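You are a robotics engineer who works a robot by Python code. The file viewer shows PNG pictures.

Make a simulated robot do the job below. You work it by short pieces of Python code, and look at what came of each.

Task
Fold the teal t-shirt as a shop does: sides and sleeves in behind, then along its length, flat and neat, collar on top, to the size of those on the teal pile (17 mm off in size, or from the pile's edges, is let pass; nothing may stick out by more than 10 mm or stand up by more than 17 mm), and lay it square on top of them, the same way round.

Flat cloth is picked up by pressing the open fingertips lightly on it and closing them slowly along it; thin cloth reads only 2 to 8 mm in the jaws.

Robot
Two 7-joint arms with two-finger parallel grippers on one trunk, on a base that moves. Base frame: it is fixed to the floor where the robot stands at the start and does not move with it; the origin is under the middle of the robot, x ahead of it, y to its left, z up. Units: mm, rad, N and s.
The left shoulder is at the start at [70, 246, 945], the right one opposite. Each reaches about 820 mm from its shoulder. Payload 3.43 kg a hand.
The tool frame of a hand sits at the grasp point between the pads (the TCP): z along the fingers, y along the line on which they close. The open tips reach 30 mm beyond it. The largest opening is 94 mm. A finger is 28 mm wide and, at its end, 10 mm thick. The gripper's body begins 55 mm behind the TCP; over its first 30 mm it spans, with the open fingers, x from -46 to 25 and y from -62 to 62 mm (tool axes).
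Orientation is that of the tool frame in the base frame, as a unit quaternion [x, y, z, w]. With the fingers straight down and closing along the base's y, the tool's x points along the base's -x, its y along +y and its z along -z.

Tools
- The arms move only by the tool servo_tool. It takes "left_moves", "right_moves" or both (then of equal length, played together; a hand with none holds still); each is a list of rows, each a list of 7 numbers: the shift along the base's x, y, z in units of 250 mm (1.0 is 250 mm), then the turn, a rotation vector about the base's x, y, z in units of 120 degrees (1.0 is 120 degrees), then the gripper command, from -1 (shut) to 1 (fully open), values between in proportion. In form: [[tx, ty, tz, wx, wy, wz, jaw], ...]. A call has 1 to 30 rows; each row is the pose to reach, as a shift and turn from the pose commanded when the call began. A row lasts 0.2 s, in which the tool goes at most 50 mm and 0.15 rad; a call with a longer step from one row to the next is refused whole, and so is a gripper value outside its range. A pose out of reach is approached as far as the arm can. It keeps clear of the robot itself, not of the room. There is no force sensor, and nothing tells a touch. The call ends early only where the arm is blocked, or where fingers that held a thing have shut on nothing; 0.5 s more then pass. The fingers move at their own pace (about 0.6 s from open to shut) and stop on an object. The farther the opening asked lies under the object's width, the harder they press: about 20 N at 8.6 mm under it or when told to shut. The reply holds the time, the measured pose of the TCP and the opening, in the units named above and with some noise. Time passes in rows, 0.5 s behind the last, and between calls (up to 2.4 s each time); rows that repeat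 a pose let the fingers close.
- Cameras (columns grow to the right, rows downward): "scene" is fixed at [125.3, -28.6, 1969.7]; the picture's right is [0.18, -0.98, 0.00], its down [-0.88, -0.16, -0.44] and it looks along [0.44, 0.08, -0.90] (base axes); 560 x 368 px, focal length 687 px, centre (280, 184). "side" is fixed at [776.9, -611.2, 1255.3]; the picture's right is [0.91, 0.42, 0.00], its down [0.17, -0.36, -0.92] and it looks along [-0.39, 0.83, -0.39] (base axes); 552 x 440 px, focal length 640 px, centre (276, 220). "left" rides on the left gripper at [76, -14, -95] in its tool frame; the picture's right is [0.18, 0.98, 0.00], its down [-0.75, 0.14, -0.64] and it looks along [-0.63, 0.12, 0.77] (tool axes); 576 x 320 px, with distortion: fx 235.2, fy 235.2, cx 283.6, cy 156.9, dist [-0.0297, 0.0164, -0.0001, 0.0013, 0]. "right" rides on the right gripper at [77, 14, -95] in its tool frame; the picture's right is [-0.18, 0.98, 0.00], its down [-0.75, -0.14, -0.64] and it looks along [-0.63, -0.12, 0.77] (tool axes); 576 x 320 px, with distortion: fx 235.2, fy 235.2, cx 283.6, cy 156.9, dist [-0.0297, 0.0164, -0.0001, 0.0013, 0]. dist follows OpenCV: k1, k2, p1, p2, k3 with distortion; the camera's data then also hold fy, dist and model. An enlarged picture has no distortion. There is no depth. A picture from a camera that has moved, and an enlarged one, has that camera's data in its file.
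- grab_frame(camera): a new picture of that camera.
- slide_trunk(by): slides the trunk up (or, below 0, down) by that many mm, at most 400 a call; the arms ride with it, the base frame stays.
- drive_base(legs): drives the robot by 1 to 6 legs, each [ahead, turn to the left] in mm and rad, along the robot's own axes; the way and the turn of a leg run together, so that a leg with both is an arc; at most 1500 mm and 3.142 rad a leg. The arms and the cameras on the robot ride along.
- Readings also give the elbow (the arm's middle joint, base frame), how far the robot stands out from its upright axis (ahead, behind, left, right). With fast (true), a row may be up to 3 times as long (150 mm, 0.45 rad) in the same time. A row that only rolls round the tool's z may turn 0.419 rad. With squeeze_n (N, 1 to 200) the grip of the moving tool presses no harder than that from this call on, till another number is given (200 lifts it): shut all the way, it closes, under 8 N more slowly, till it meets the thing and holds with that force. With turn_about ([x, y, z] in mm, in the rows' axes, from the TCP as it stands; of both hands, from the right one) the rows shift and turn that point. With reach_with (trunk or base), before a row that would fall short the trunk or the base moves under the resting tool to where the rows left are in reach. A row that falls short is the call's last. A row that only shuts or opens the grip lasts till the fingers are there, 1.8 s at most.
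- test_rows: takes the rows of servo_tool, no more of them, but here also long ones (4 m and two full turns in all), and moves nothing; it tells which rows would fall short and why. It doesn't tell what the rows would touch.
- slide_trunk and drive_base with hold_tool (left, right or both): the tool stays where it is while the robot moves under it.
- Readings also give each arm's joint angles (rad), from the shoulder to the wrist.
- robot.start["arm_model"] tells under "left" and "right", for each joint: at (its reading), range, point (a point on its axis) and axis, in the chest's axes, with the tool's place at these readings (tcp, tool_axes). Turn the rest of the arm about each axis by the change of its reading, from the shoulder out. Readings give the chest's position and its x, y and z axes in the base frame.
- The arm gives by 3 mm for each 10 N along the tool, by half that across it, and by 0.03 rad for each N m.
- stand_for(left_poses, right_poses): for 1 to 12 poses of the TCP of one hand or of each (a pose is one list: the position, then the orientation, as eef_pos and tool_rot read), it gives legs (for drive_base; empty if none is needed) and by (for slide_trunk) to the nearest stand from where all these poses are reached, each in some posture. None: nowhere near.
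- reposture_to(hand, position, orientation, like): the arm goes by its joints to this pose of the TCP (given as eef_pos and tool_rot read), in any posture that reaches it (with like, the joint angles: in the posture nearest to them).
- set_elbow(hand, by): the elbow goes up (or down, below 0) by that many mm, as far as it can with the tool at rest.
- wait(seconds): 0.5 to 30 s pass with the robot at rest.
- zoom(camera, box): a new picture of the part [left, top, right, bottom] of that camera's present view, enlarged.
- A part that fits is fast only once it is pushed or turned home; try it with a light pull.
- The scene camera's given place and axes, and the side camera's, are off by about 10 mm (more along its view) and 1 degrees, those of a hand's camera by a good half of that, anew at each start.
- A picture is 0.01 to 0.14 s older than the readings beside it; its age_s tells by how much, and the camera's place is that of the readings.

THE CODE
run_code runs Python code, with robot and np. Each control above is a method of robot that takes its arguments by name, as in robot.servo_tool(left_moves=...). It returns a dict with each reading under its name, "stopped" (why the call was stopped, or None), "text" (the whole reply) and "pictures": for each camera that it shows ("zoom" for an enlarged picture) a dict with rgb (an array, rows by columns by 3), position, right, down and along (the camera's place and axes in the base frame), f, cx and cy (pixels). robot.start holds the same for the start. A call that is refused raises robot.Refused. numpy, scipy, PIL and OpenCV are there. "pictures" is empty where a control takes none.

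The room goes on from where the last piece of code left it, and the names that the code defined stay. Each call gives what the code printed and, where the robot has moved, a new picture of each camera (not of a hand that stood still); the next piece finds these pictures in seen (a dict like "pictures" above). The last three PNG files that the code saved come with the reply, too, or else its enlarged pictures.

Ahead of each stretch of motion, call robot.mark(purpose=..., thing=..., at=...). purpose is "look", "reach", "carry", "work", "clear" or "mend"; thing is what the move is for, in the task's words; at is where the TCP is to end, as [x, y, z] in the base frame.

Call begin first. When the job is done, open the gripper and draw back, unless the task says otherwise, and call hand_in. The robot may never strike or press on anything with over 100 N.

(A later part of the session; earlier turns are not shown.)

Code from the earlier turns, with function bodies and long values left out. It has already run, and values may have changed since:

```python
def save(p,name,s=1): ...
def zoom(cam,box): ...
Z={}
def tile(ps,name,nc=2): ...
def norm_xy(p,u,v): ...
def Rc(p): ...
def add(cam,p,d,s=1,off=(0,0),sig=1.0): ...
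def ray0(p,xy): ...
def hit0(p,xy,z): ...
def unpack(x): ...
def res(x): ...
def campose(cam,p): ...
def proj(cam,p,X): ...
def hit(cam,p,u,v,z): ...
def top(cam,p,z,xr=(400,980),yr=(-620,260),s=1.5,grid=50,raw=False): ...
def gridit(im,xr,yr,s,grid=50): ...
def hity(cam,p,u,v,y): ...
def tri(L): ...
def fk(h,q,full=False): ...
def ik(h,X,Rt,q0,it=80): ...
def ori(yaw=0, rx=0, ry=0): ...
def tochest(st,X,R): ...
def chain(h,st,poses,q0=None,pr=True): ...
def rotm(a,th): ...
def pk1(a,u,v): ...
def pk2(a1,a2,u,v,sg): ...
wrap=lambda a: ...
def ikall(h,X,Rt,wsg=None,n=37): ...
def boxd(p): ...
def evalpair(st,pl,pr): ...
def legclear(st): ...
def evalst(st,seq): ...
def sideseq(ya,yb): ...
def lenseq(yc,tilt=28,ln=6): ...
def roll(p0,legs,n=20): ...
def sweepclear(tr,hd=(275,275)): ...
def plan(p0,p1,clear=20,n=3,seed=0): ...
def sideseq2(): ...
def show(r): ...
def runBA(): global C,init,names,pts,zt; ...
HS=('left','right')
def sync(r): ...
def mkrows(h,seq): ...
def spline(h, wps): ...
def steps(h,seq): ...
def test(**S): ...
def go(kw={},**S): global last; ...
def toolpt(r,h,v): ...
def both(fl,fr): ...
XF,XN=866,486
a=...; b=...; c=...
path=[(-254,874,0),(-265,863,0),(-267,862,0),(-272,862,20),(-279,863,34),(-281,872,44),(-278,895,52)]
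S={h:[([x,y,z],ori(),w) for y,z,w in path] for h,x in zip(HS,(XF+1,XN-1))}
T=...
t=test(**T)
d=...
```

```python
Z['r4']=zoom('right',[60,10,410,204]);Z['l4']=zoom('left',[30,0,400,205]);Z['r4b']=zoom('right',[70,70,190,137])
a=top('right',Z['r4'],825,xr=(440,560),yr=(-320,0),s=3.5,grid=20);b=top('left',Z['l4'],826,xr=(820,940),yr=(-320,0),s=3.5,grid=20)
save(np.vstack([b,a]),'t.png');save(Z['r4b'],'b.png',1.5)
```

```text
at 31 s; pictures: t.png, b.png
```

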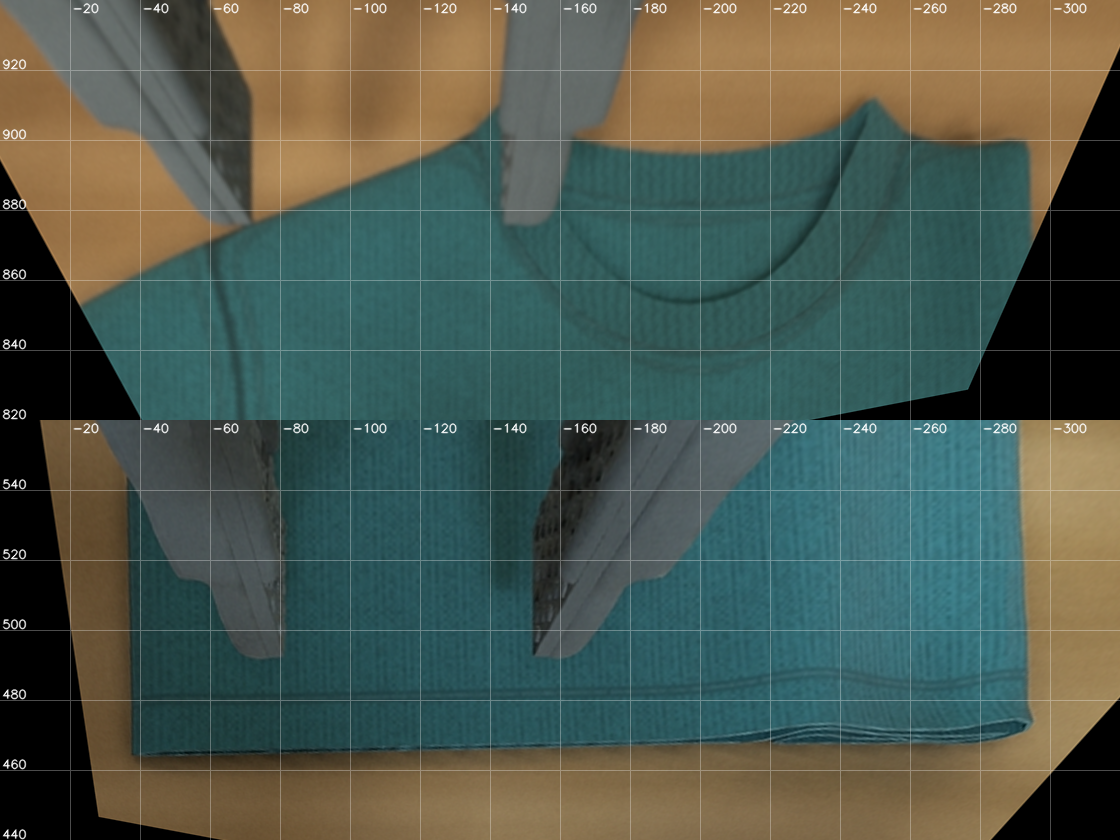

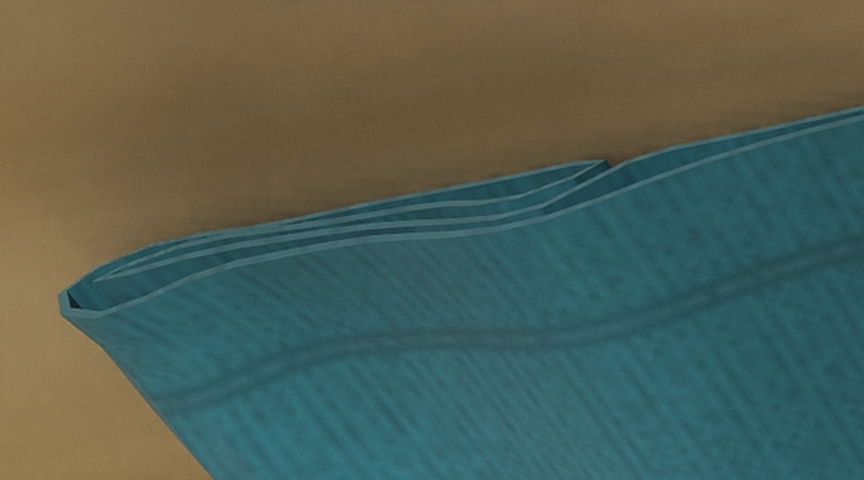

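```python
XF,XN=864,486;Y2=dict(left=-109.,right=-114.);X2=dict(left=XF,right=XN)
robot.mark(purpose='reach',thing='teal t-shirt, pinch the left fold line',at=[XF,-133,851])
S={}
for h in HS:
    x,y=X2[h],Y2[h]
    S[h]=[([x,y,z],ori(),52) for z in(874,859,853,851)]
    S[h]+=[([x,y-(52-w)/2,851],ori(),w) for w in(47,42,37,32,27,22,17,13)]+[([x,y-23,851],ori(),0),([x,y-23,851],ori(),0)]
r=go(**S)
a=zoom('right',[100,20,400,187]);b=zoom('left',[130,30,430,197]);c=zoom('side',[130,300,330,440]);d=zoom('scene',[280,60,510,330])
tile([a,b,c,d],'c.png')
```

```text
t 34.3 stopped None
left [862.9, -131.1, 852.8] [-0.002, 1.0, -0.001, 0.002] w 6.1 elb [675.0, 49.0, 1255.0] q [2.22, 0.32, -0.04, 1.4, 0.02, -0.93, 1.04]
right [485.7, -135.9, 852.6] [-0.003, 1.0, 0.002, -0.001] w 3.7 elb [245.0, -357.0, 1121.0] q [1.62, 0.12, 1.34, 1.86, -1.11, -1.59, 1.3]
base [222.5, 84.4, -0.906] chest [219.6, 82.7, 1111.8] [ 0.617 -0.787  0.001] out [620.0, 270.0, 420.0, 320.0]
left meas-cmd [-1.1  0.9  1.8] [-0.002 -0.004  0.004]
right meas-cmd [-0.3  1.1  1.6] [0.004 0.002 0.006]
tile 576 440
at 34 s; pictures: scene, right, left, side, c.png
```

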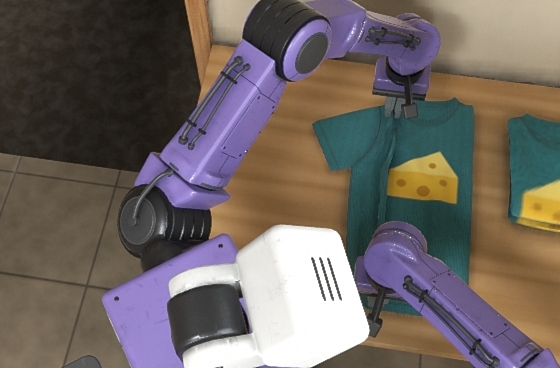

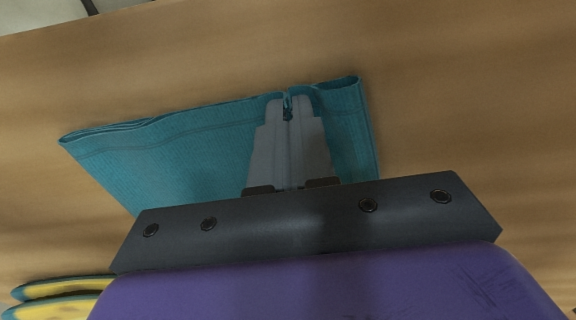

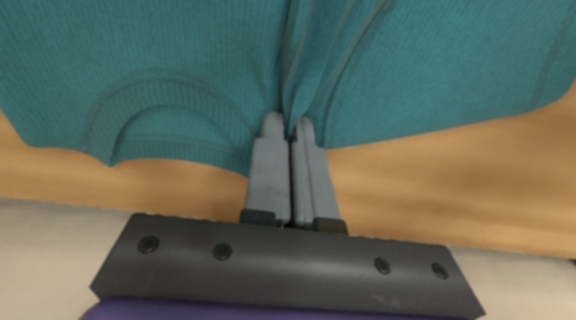

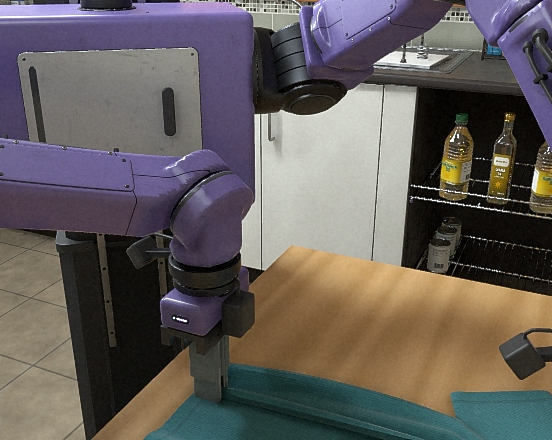

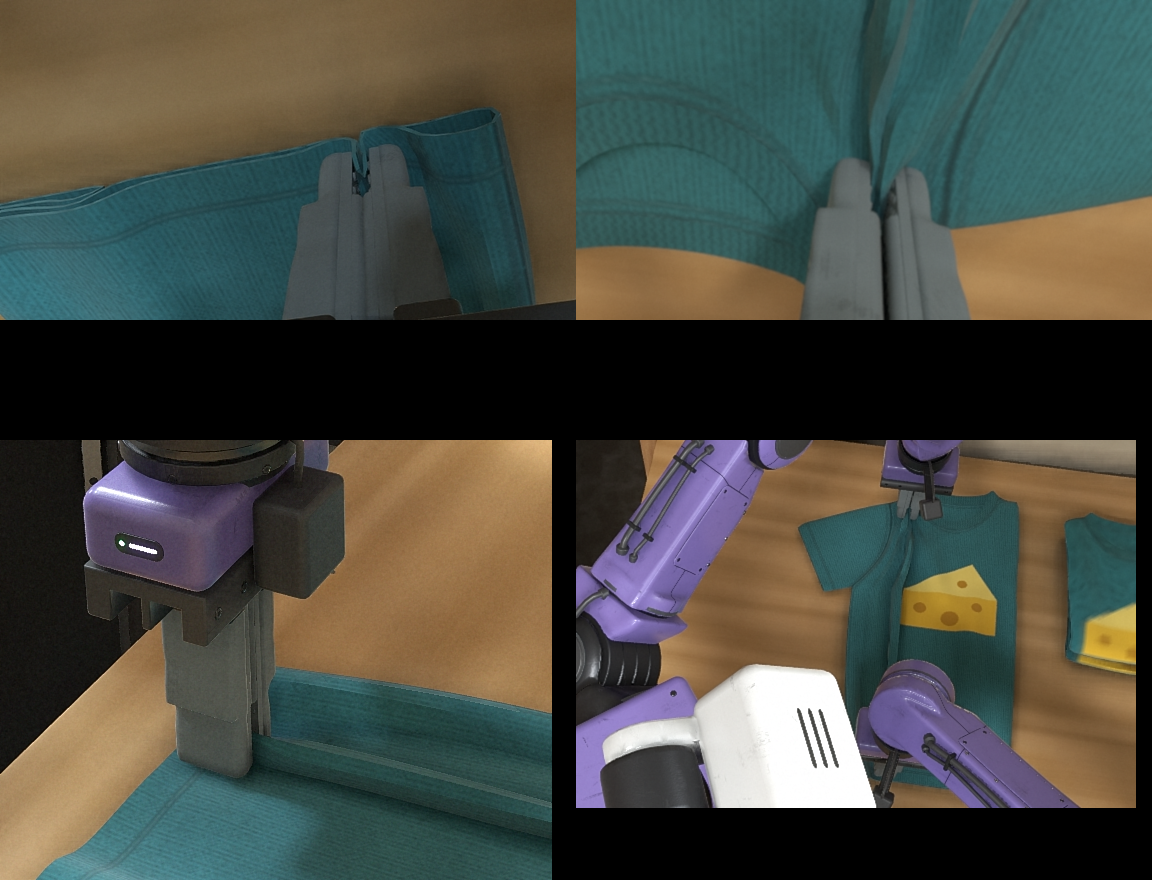

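```python
a=zoom('right',[255,65,370,129]);b=zoom('left',[230,70,345,134]);c=zoom('scene',[310,90,420,200])
save(a,'a.png',2);save(b,'b.png',1.5);save(c,'c.png',2)
```

```text
at 34 s; pictures: a.png, b.png, c.png
```

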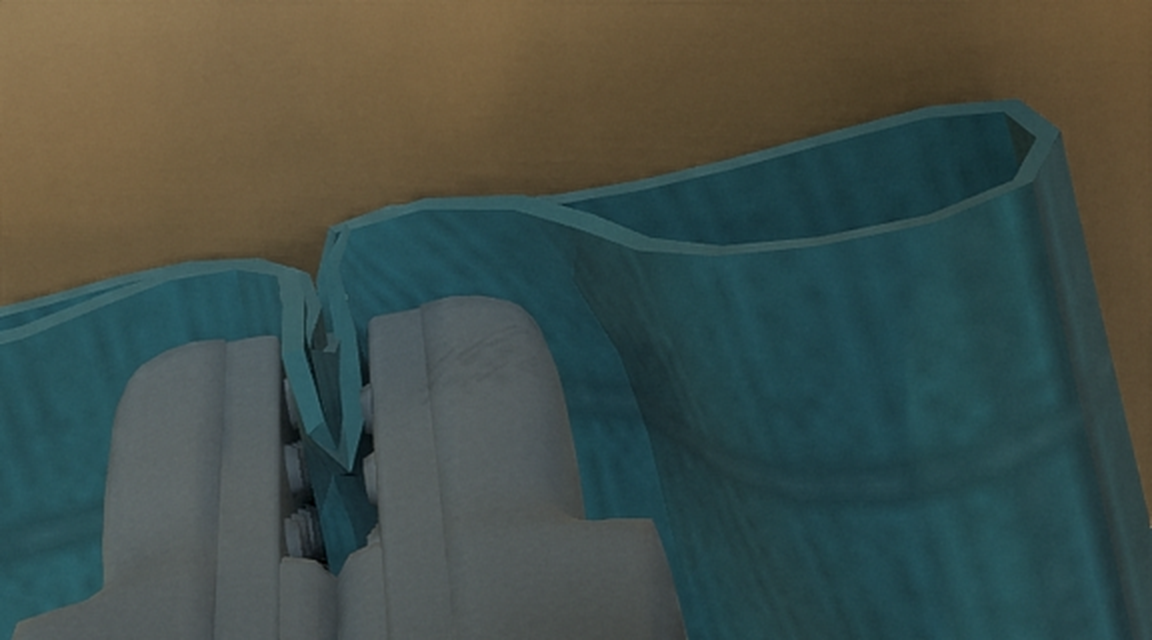

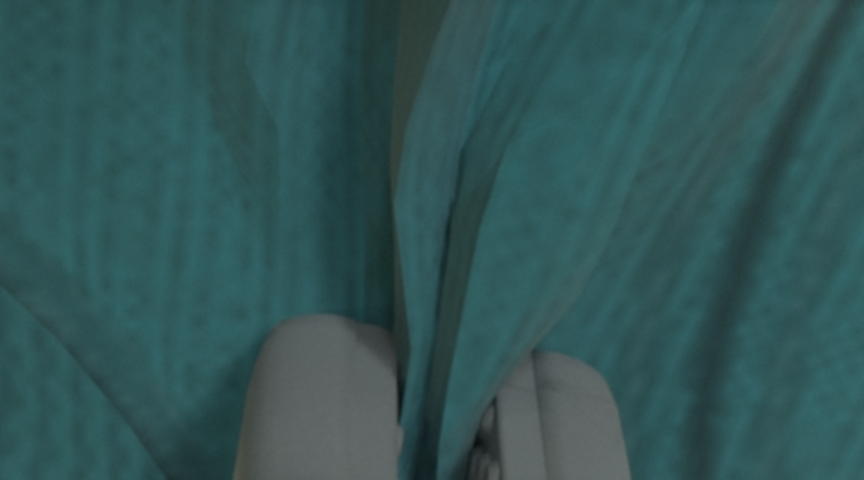

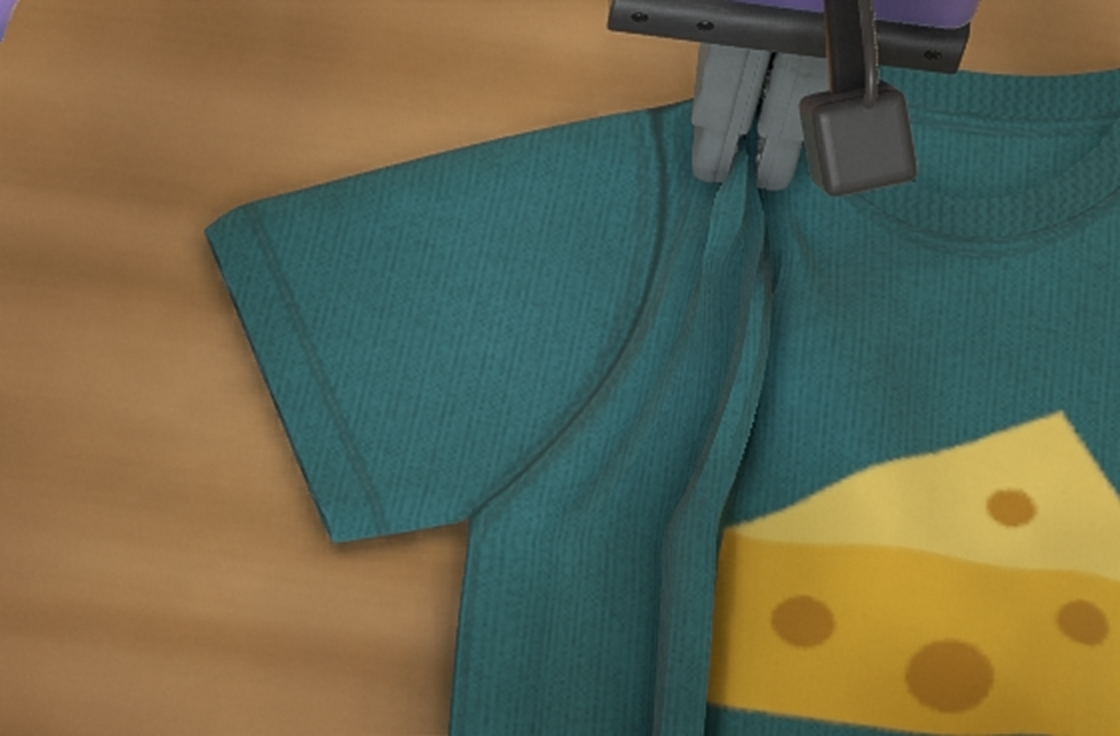

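```python
robot.mark(purpose='work',thing='teal t-shirt, fold the left side and sleeve behind',at=[XF+1,-279,1009])
DY=dict(left=2.5,right=-2.5);X2=dict(left=XF+1,right=XN-1)
def line2(path,w=0): return {h:[([X2[h],p[0]+DY[h],853+p[1]],ori(),p[2] if len(p)>2 else w) for p in path] for h in HS}
r=go(**line2([(-137,10),(-146,28),(-160,46)]))
a=zoom('right',[205,30,385,130]);b=zoom('left',[130,0,430,167]);c=zoom('side',[130,270,330,440]);d=zoom('scene',[280,60,510,330])
tile([a,b,c,d],'c.png')
```

```text
t 35.6 stopped None
left [864.3, -157.5, 898.9] [-0.002, 1.0, 0.0, 0.001] w 6.1 elb [664.0, 44.0, 1270.0] q [2.26, 0.28, -0.01, 1.33, 0.08, -1.07, 1.1]
right [484.5, -162.1, 899.2] [-0.003, 1.0, 0.002, -0.001] w 3.7 elb [226.0, -369.0, 1146.0] q [1.7, 0.2, 1.4, 1.88, -0.99, -1.67, 1.26]
base [222.5, 84.4, -0.906] chest [220.8, 82.1, 1115.3] [ 0.616 -0.787 -0.   ] out [640.0, 270.0, 410.0, 330.0]
left meas-cmd [-0.7  0.  -0.1] [ 0.    -0.002  0.004]
right meas-cmd [-0.5  0.4  0.2] [0.004 0.002 0.006]
tile 576 440
at 36 s; pictures: scene, right, left, side, c.png
```

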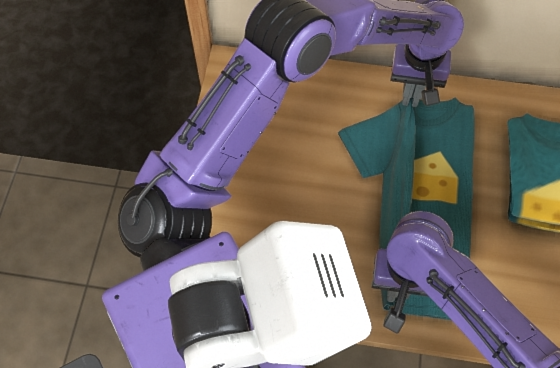

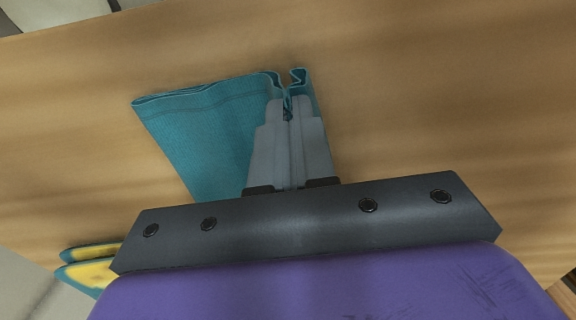

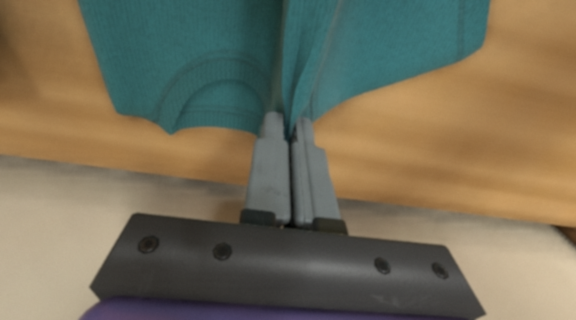

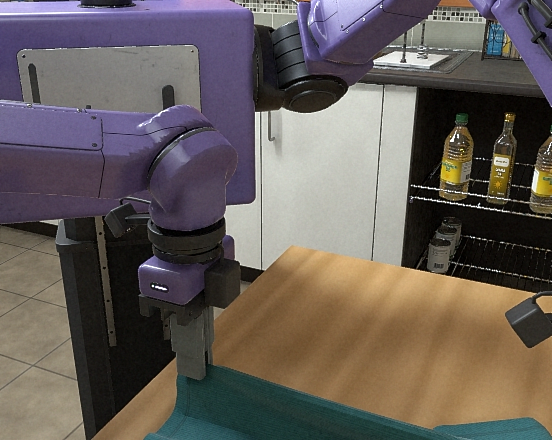

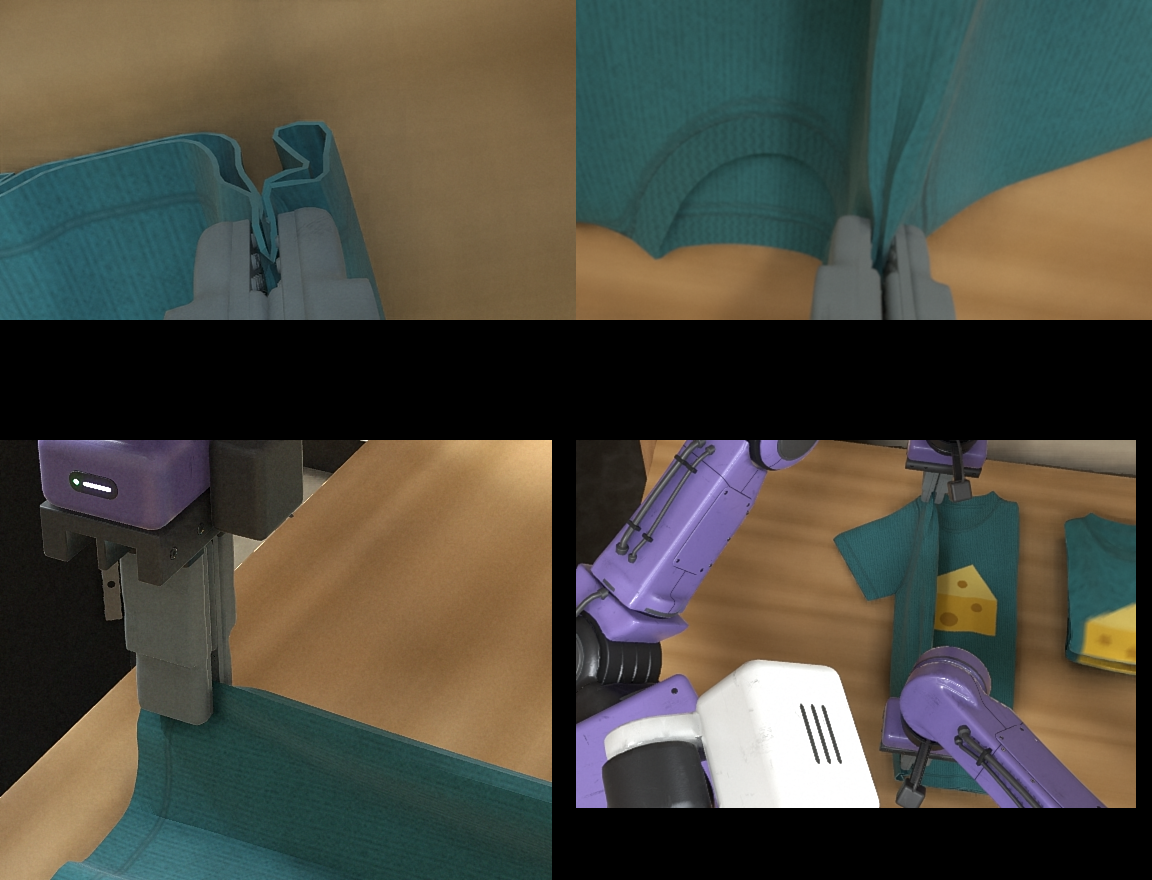

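```python
r=go(**line2([(-178,68),(-203,94),(-231,120),(-258,142),(-275,154),(-279,156)]))
a=zoom('right',[175,20,385,137]);b=zoom('left',[130,0,430,167]);c=zoom('side',[0,200,400,440]);d=zoom('scene',[330,20,560,330])
tile([a,b,c,d],'c.png')
```

```text
t 37.7 stopped None
left [864.5, -276.1, 1009.4] [-0.002, 1.0, -0.001, 0.001] w 6.1 elb [648.0, -19.1, 1211.0] q [2.01, 0.11, 0.14, 0.57, 0.36, -1.74, 1.43]
right [485.1, -282.0, 1009.1] [-0.003, 1.0, 0.002, -0.001] w 3.7 elb [167.0, -388.0, 1191.0] q [1.86, 0.4, 1.5, 1.72, -0.68, -1.91, 1.02]
base [222.5, 84.4, -0.906] chest [220.5, 82.0, 1114.3] [ 0.617 -0.787 -0.   ] out [740.0, 270.0, 350.0, 390.0]
left meas-cmd [-0.5  0.4  0.4] [-0.002 -0.002  0.004]
right meas-cmd [ 0.1 -0.5  0.1] [0.004 0.002 0.006]
tile 576 440
at 38 s; pictures: scene, right, left, side, c.png
```

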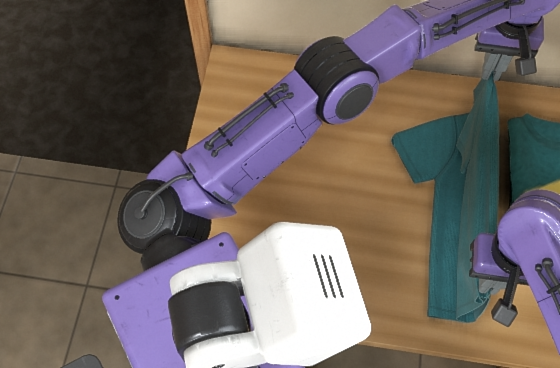

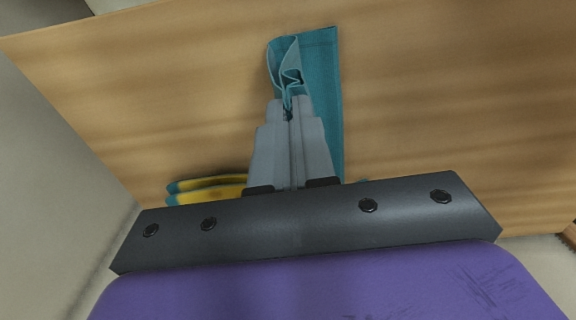

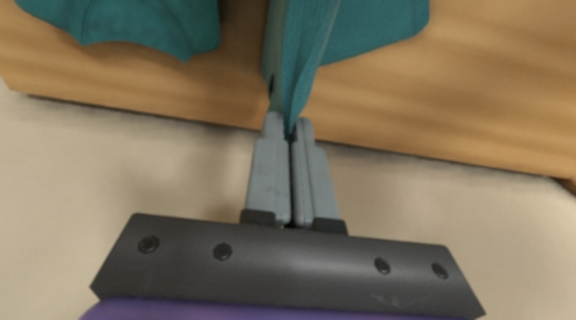

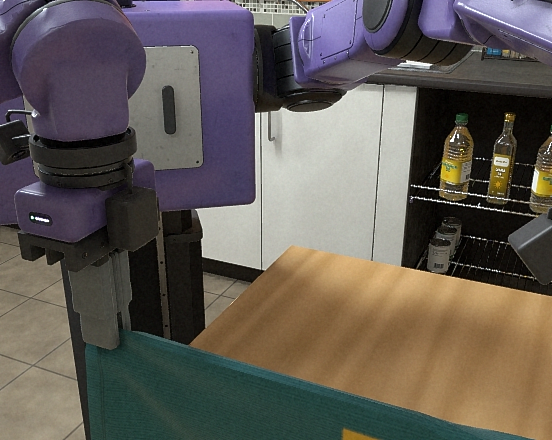

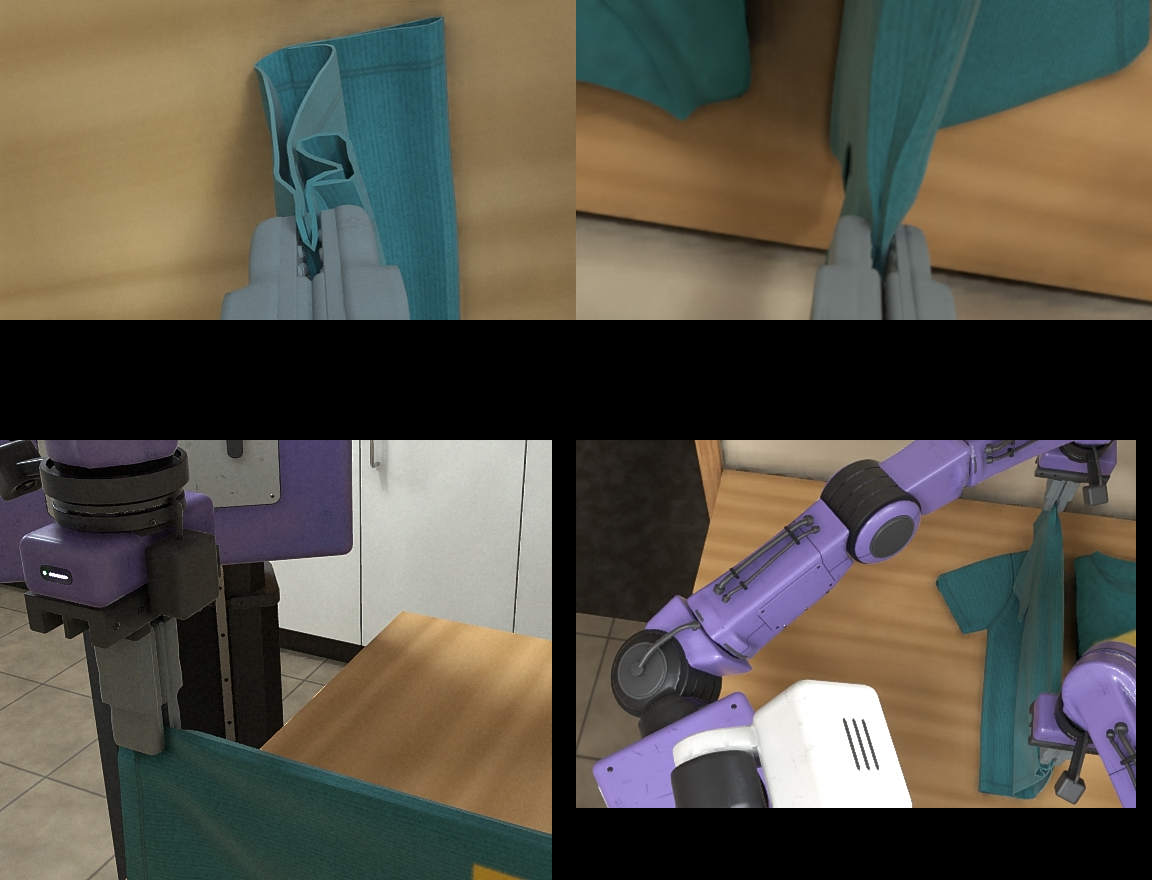

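```python
c=zoom('scene',[385,70,525,210]);Z['s5']=c;save(c,'a.png',2)
a=zoom('right',[255,20,345,120]);save(a,'b.png',2)
save(top('scene',seen['scene'],823,xr=(420,960),yr=(-380,-40),s=2,grid=50),'t.png')
```

```text
at 39 s; pictures: a.png, b.png, t.png
```

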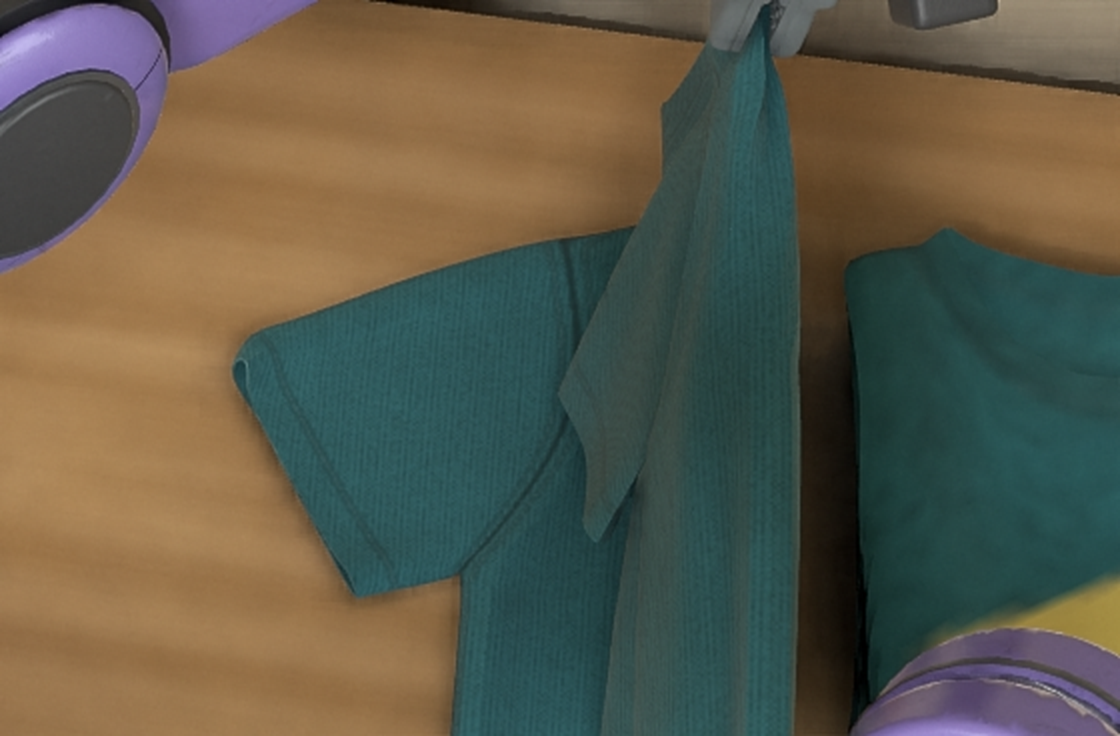

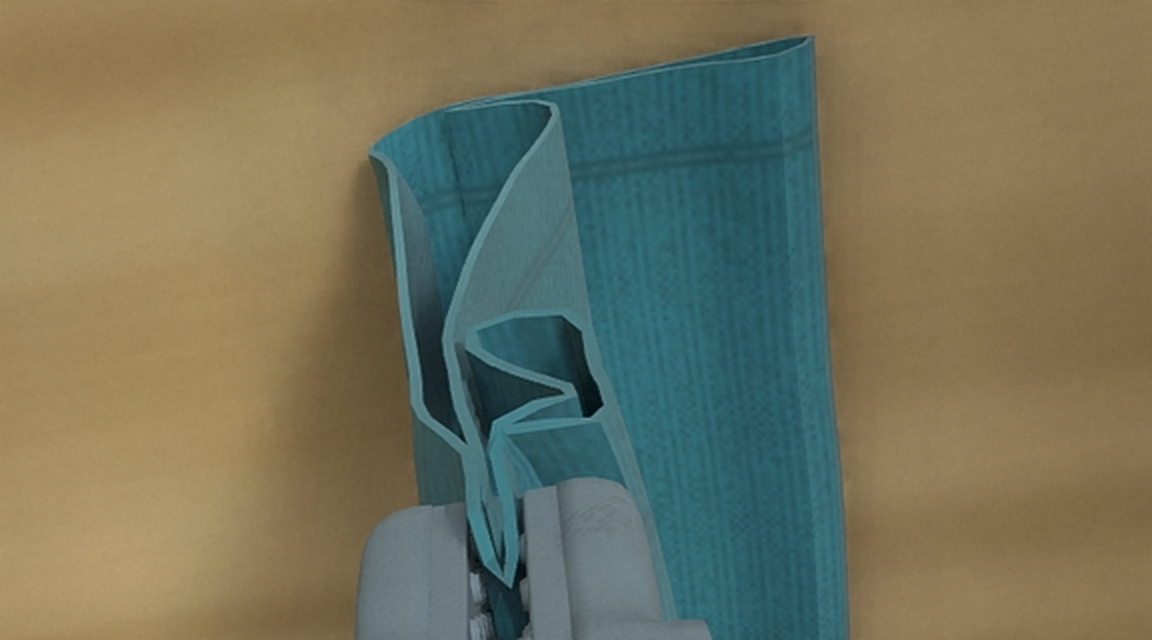

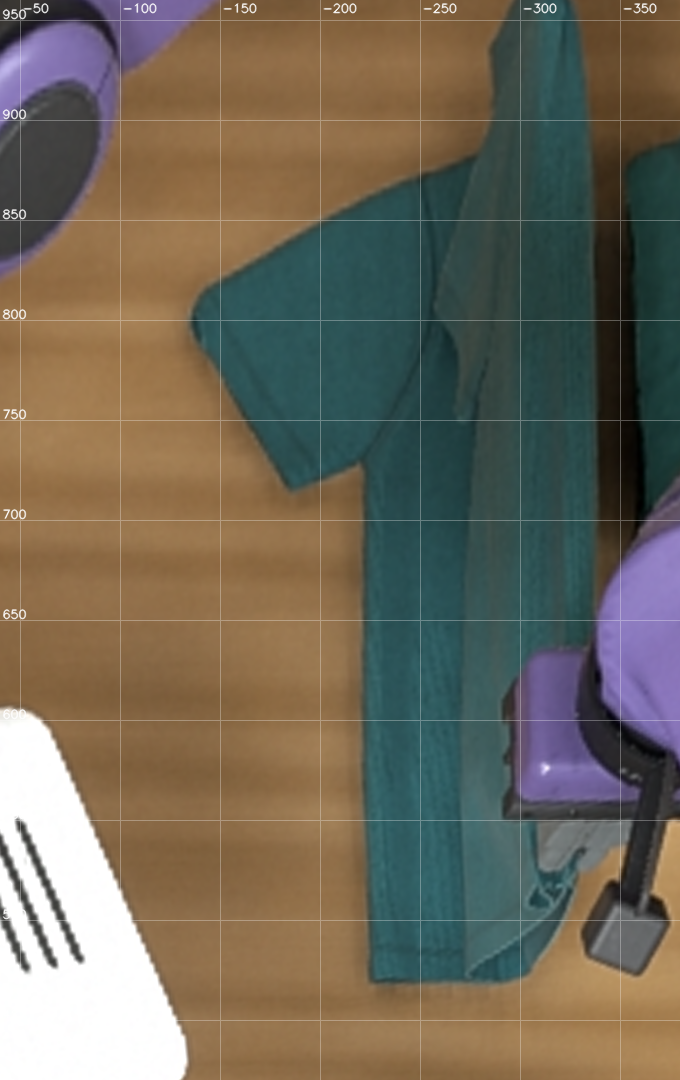

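```python
def line3(path):
    S={}
    for h in HS:
        S[h]=[]
        for p in path:
            R=ori(0,p[2]);tip=np.array([X2[h],p[0]+DY[h],823+p[1]]);S[h].append((tip-30*R.apply([0,0,1]),R,p[3] if len(p)>3 else 0))
    return S
path=[(-283,155,-7.5),(-287,151,-15),(-280,143,-20),(-256,123,-20),(-228,99,-20),(-200,75,-20),(-174,53,-20),(-154,35,-20)]
t=test(**line3(path+[(-132,12,-20),(-110,30,-15)]))
if 'every row' in t['text']:
    robot.mark(purpose='work',thing='teal t-shirt, fold the left side and sleeve behind',at=[XF+1,-122,862])
    r=go(**line3(path))
    a=zoom('right',[125,20,385,164]);b=zoom('left',[130,0,430,167]);c=zoom('side',[100,270,330,440]);d=zoom('scene',[300,60,510,330]);Z['s6']=d
    tile([a,b,c,d],'c.png');save(top('scene',d,828,xr=(420,960),yr=(-380,-40),s=2,grid=50),'t.png')
```

```text
{'left': (10, (np.float64(36.9), 0.131)), 'right': (10, (np.float64(36.9), 0.131))}
every row is in reach
t 40.9 stopped None
left [864.7, -141.0, 886.2] [-0.001, 0.985, -0.172, 0.001] w 6.1 elb [690.0, 117.0, 1278.0] q [2.39, 0.52, -0.02, 1.58, 0.06, -0.66, 0.75]
right [484.6, -146.6, 886.1] [-0.003, 0.985, -0.172, 0.0] w 3.7 elb [276.0, -319.0, 1180.0] q [1.83, -0.05, 1.27, 1.87, -1.04, -1.8, 1.54]
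base [222.5, 84.4, -0.906] chest [220.4, 81.7, 1114.7] [ 0.616 -0.787 -0.   ] out [610.0, 270.0, 470.0, 310.0]
left meas-cmd [-0.3  0.2  0. ] [ 0.003 -0.002  0.002]
right meas-cmd [-0.4 -0.4 -0.1] [0.003 0.001 0.006]
tile 576 440
at 41 s; pictures: scene, right, left, side, c.png, t.png
```

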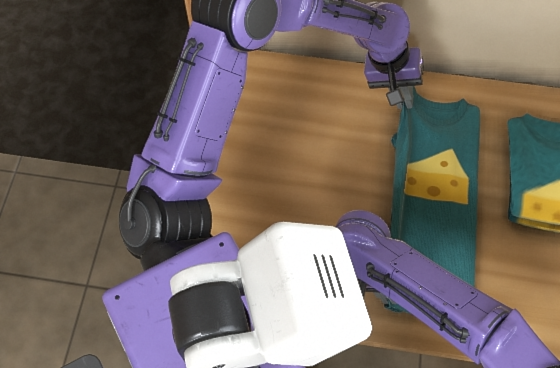

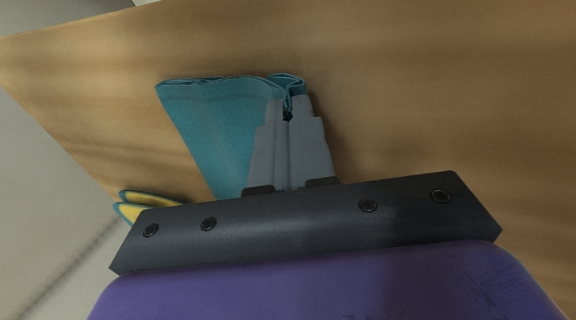

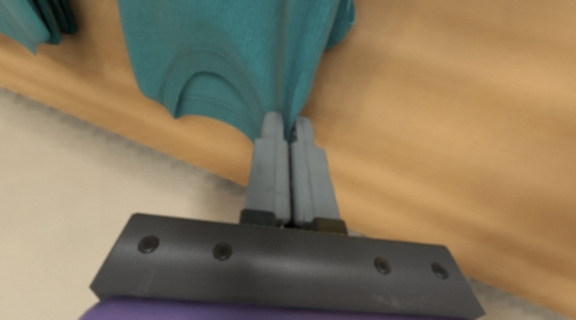

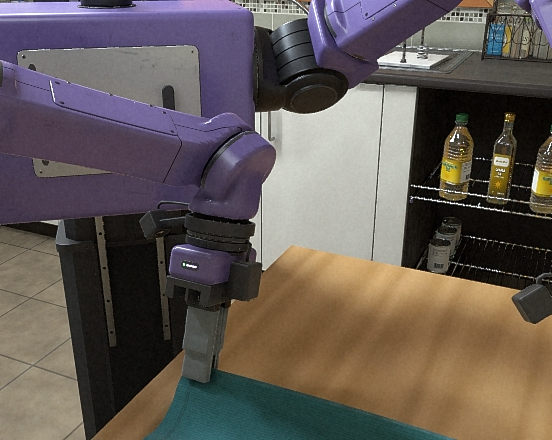

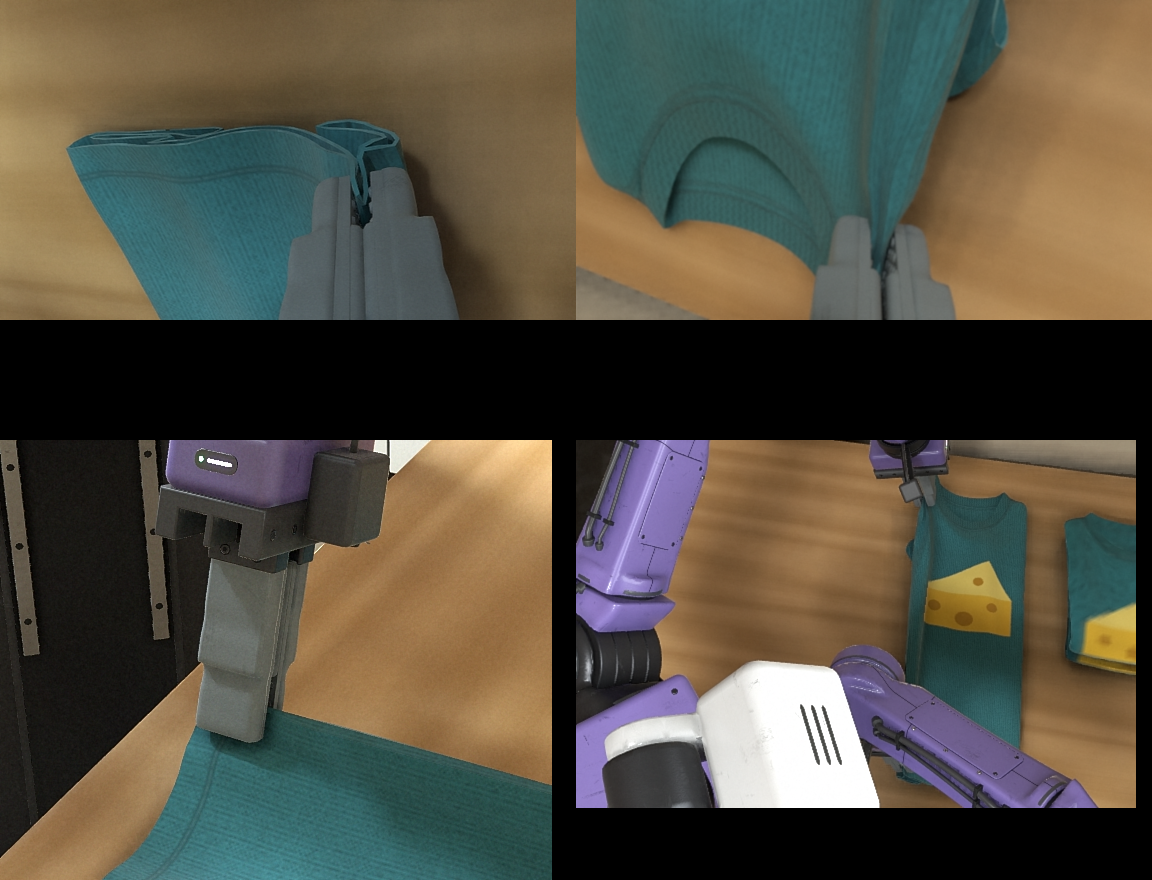

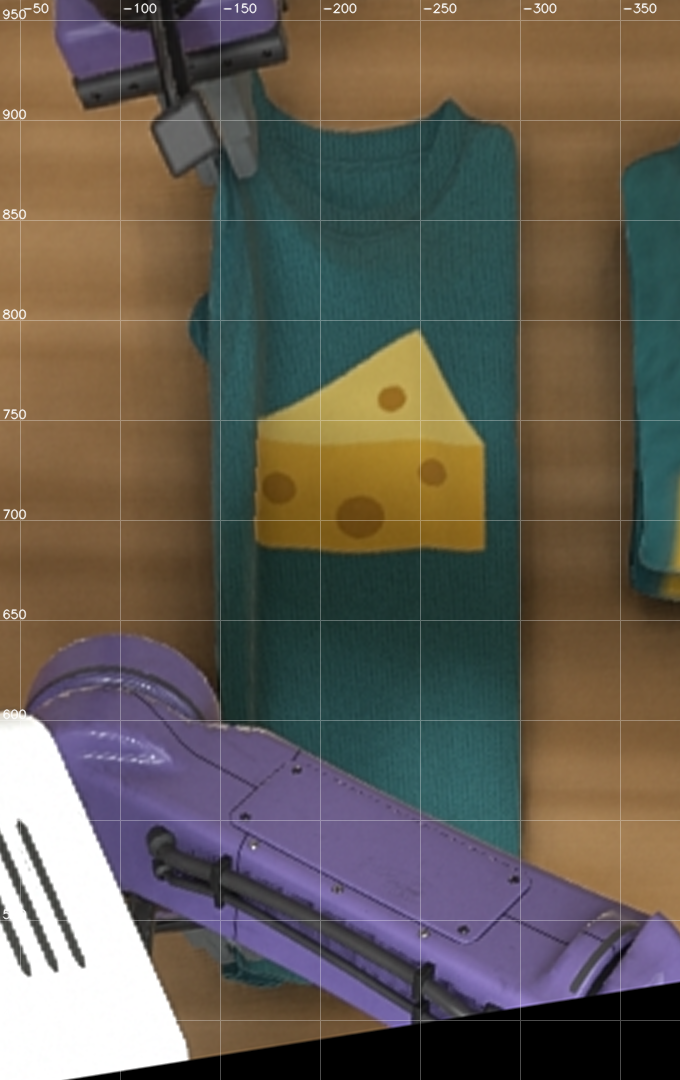

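```python
r=go(**line3([(-141,23,-20),(-133,15,-20),(-131,13,-20)]))
a=zoom('right',[125,30,345,152]);b=zoom('left',[100,0,430,183]);c=zoom('side',[100,300,300,440]);d=zoom('scene',[300,60,510,330]);Z['s6']=d
save(a,'a.png',2);save(b,'b.png',1.5);save(top('scene',d,830,xr=(420,960),yr=(-380,-40),s=2,grid=50),'t.png')
```

```text
t 42.2 stopped None
left [864.2, -118.5, 863.9] [-0.001, 0.985, -0.172, 0.0] w 6.1 elb [698.0, 128.0, 1271.0] q [2.39, 0.57, -0.04, 1.62, 0.03, -0.6, 0.69]
right [485.1, -123.4, 864.3] [-0.003, 0.985, -0.172, 0.0] w 3.7 elb [293.0, -303.0, 1171.0] q [1.81, -0.13, 1.24, 1.84, -1.07, -1.76, 1.59]
base [222.5, 84.4, -0.906] chest [220.6, 81.8, 1114.7] [ 0.616 -0.787 -0.   ] out [590.0, 270.0, 480.0, 310.0]
left meas-cmd [-0.8 -0.3 -0.3] [0.003 0.    0.002]
right meas-cmd [ 0.1 -0.2  0.1] [0.003 0.001 0.006]
at 42 s; pictures: scene, right, left, side, a.png, b.png, t.png
```

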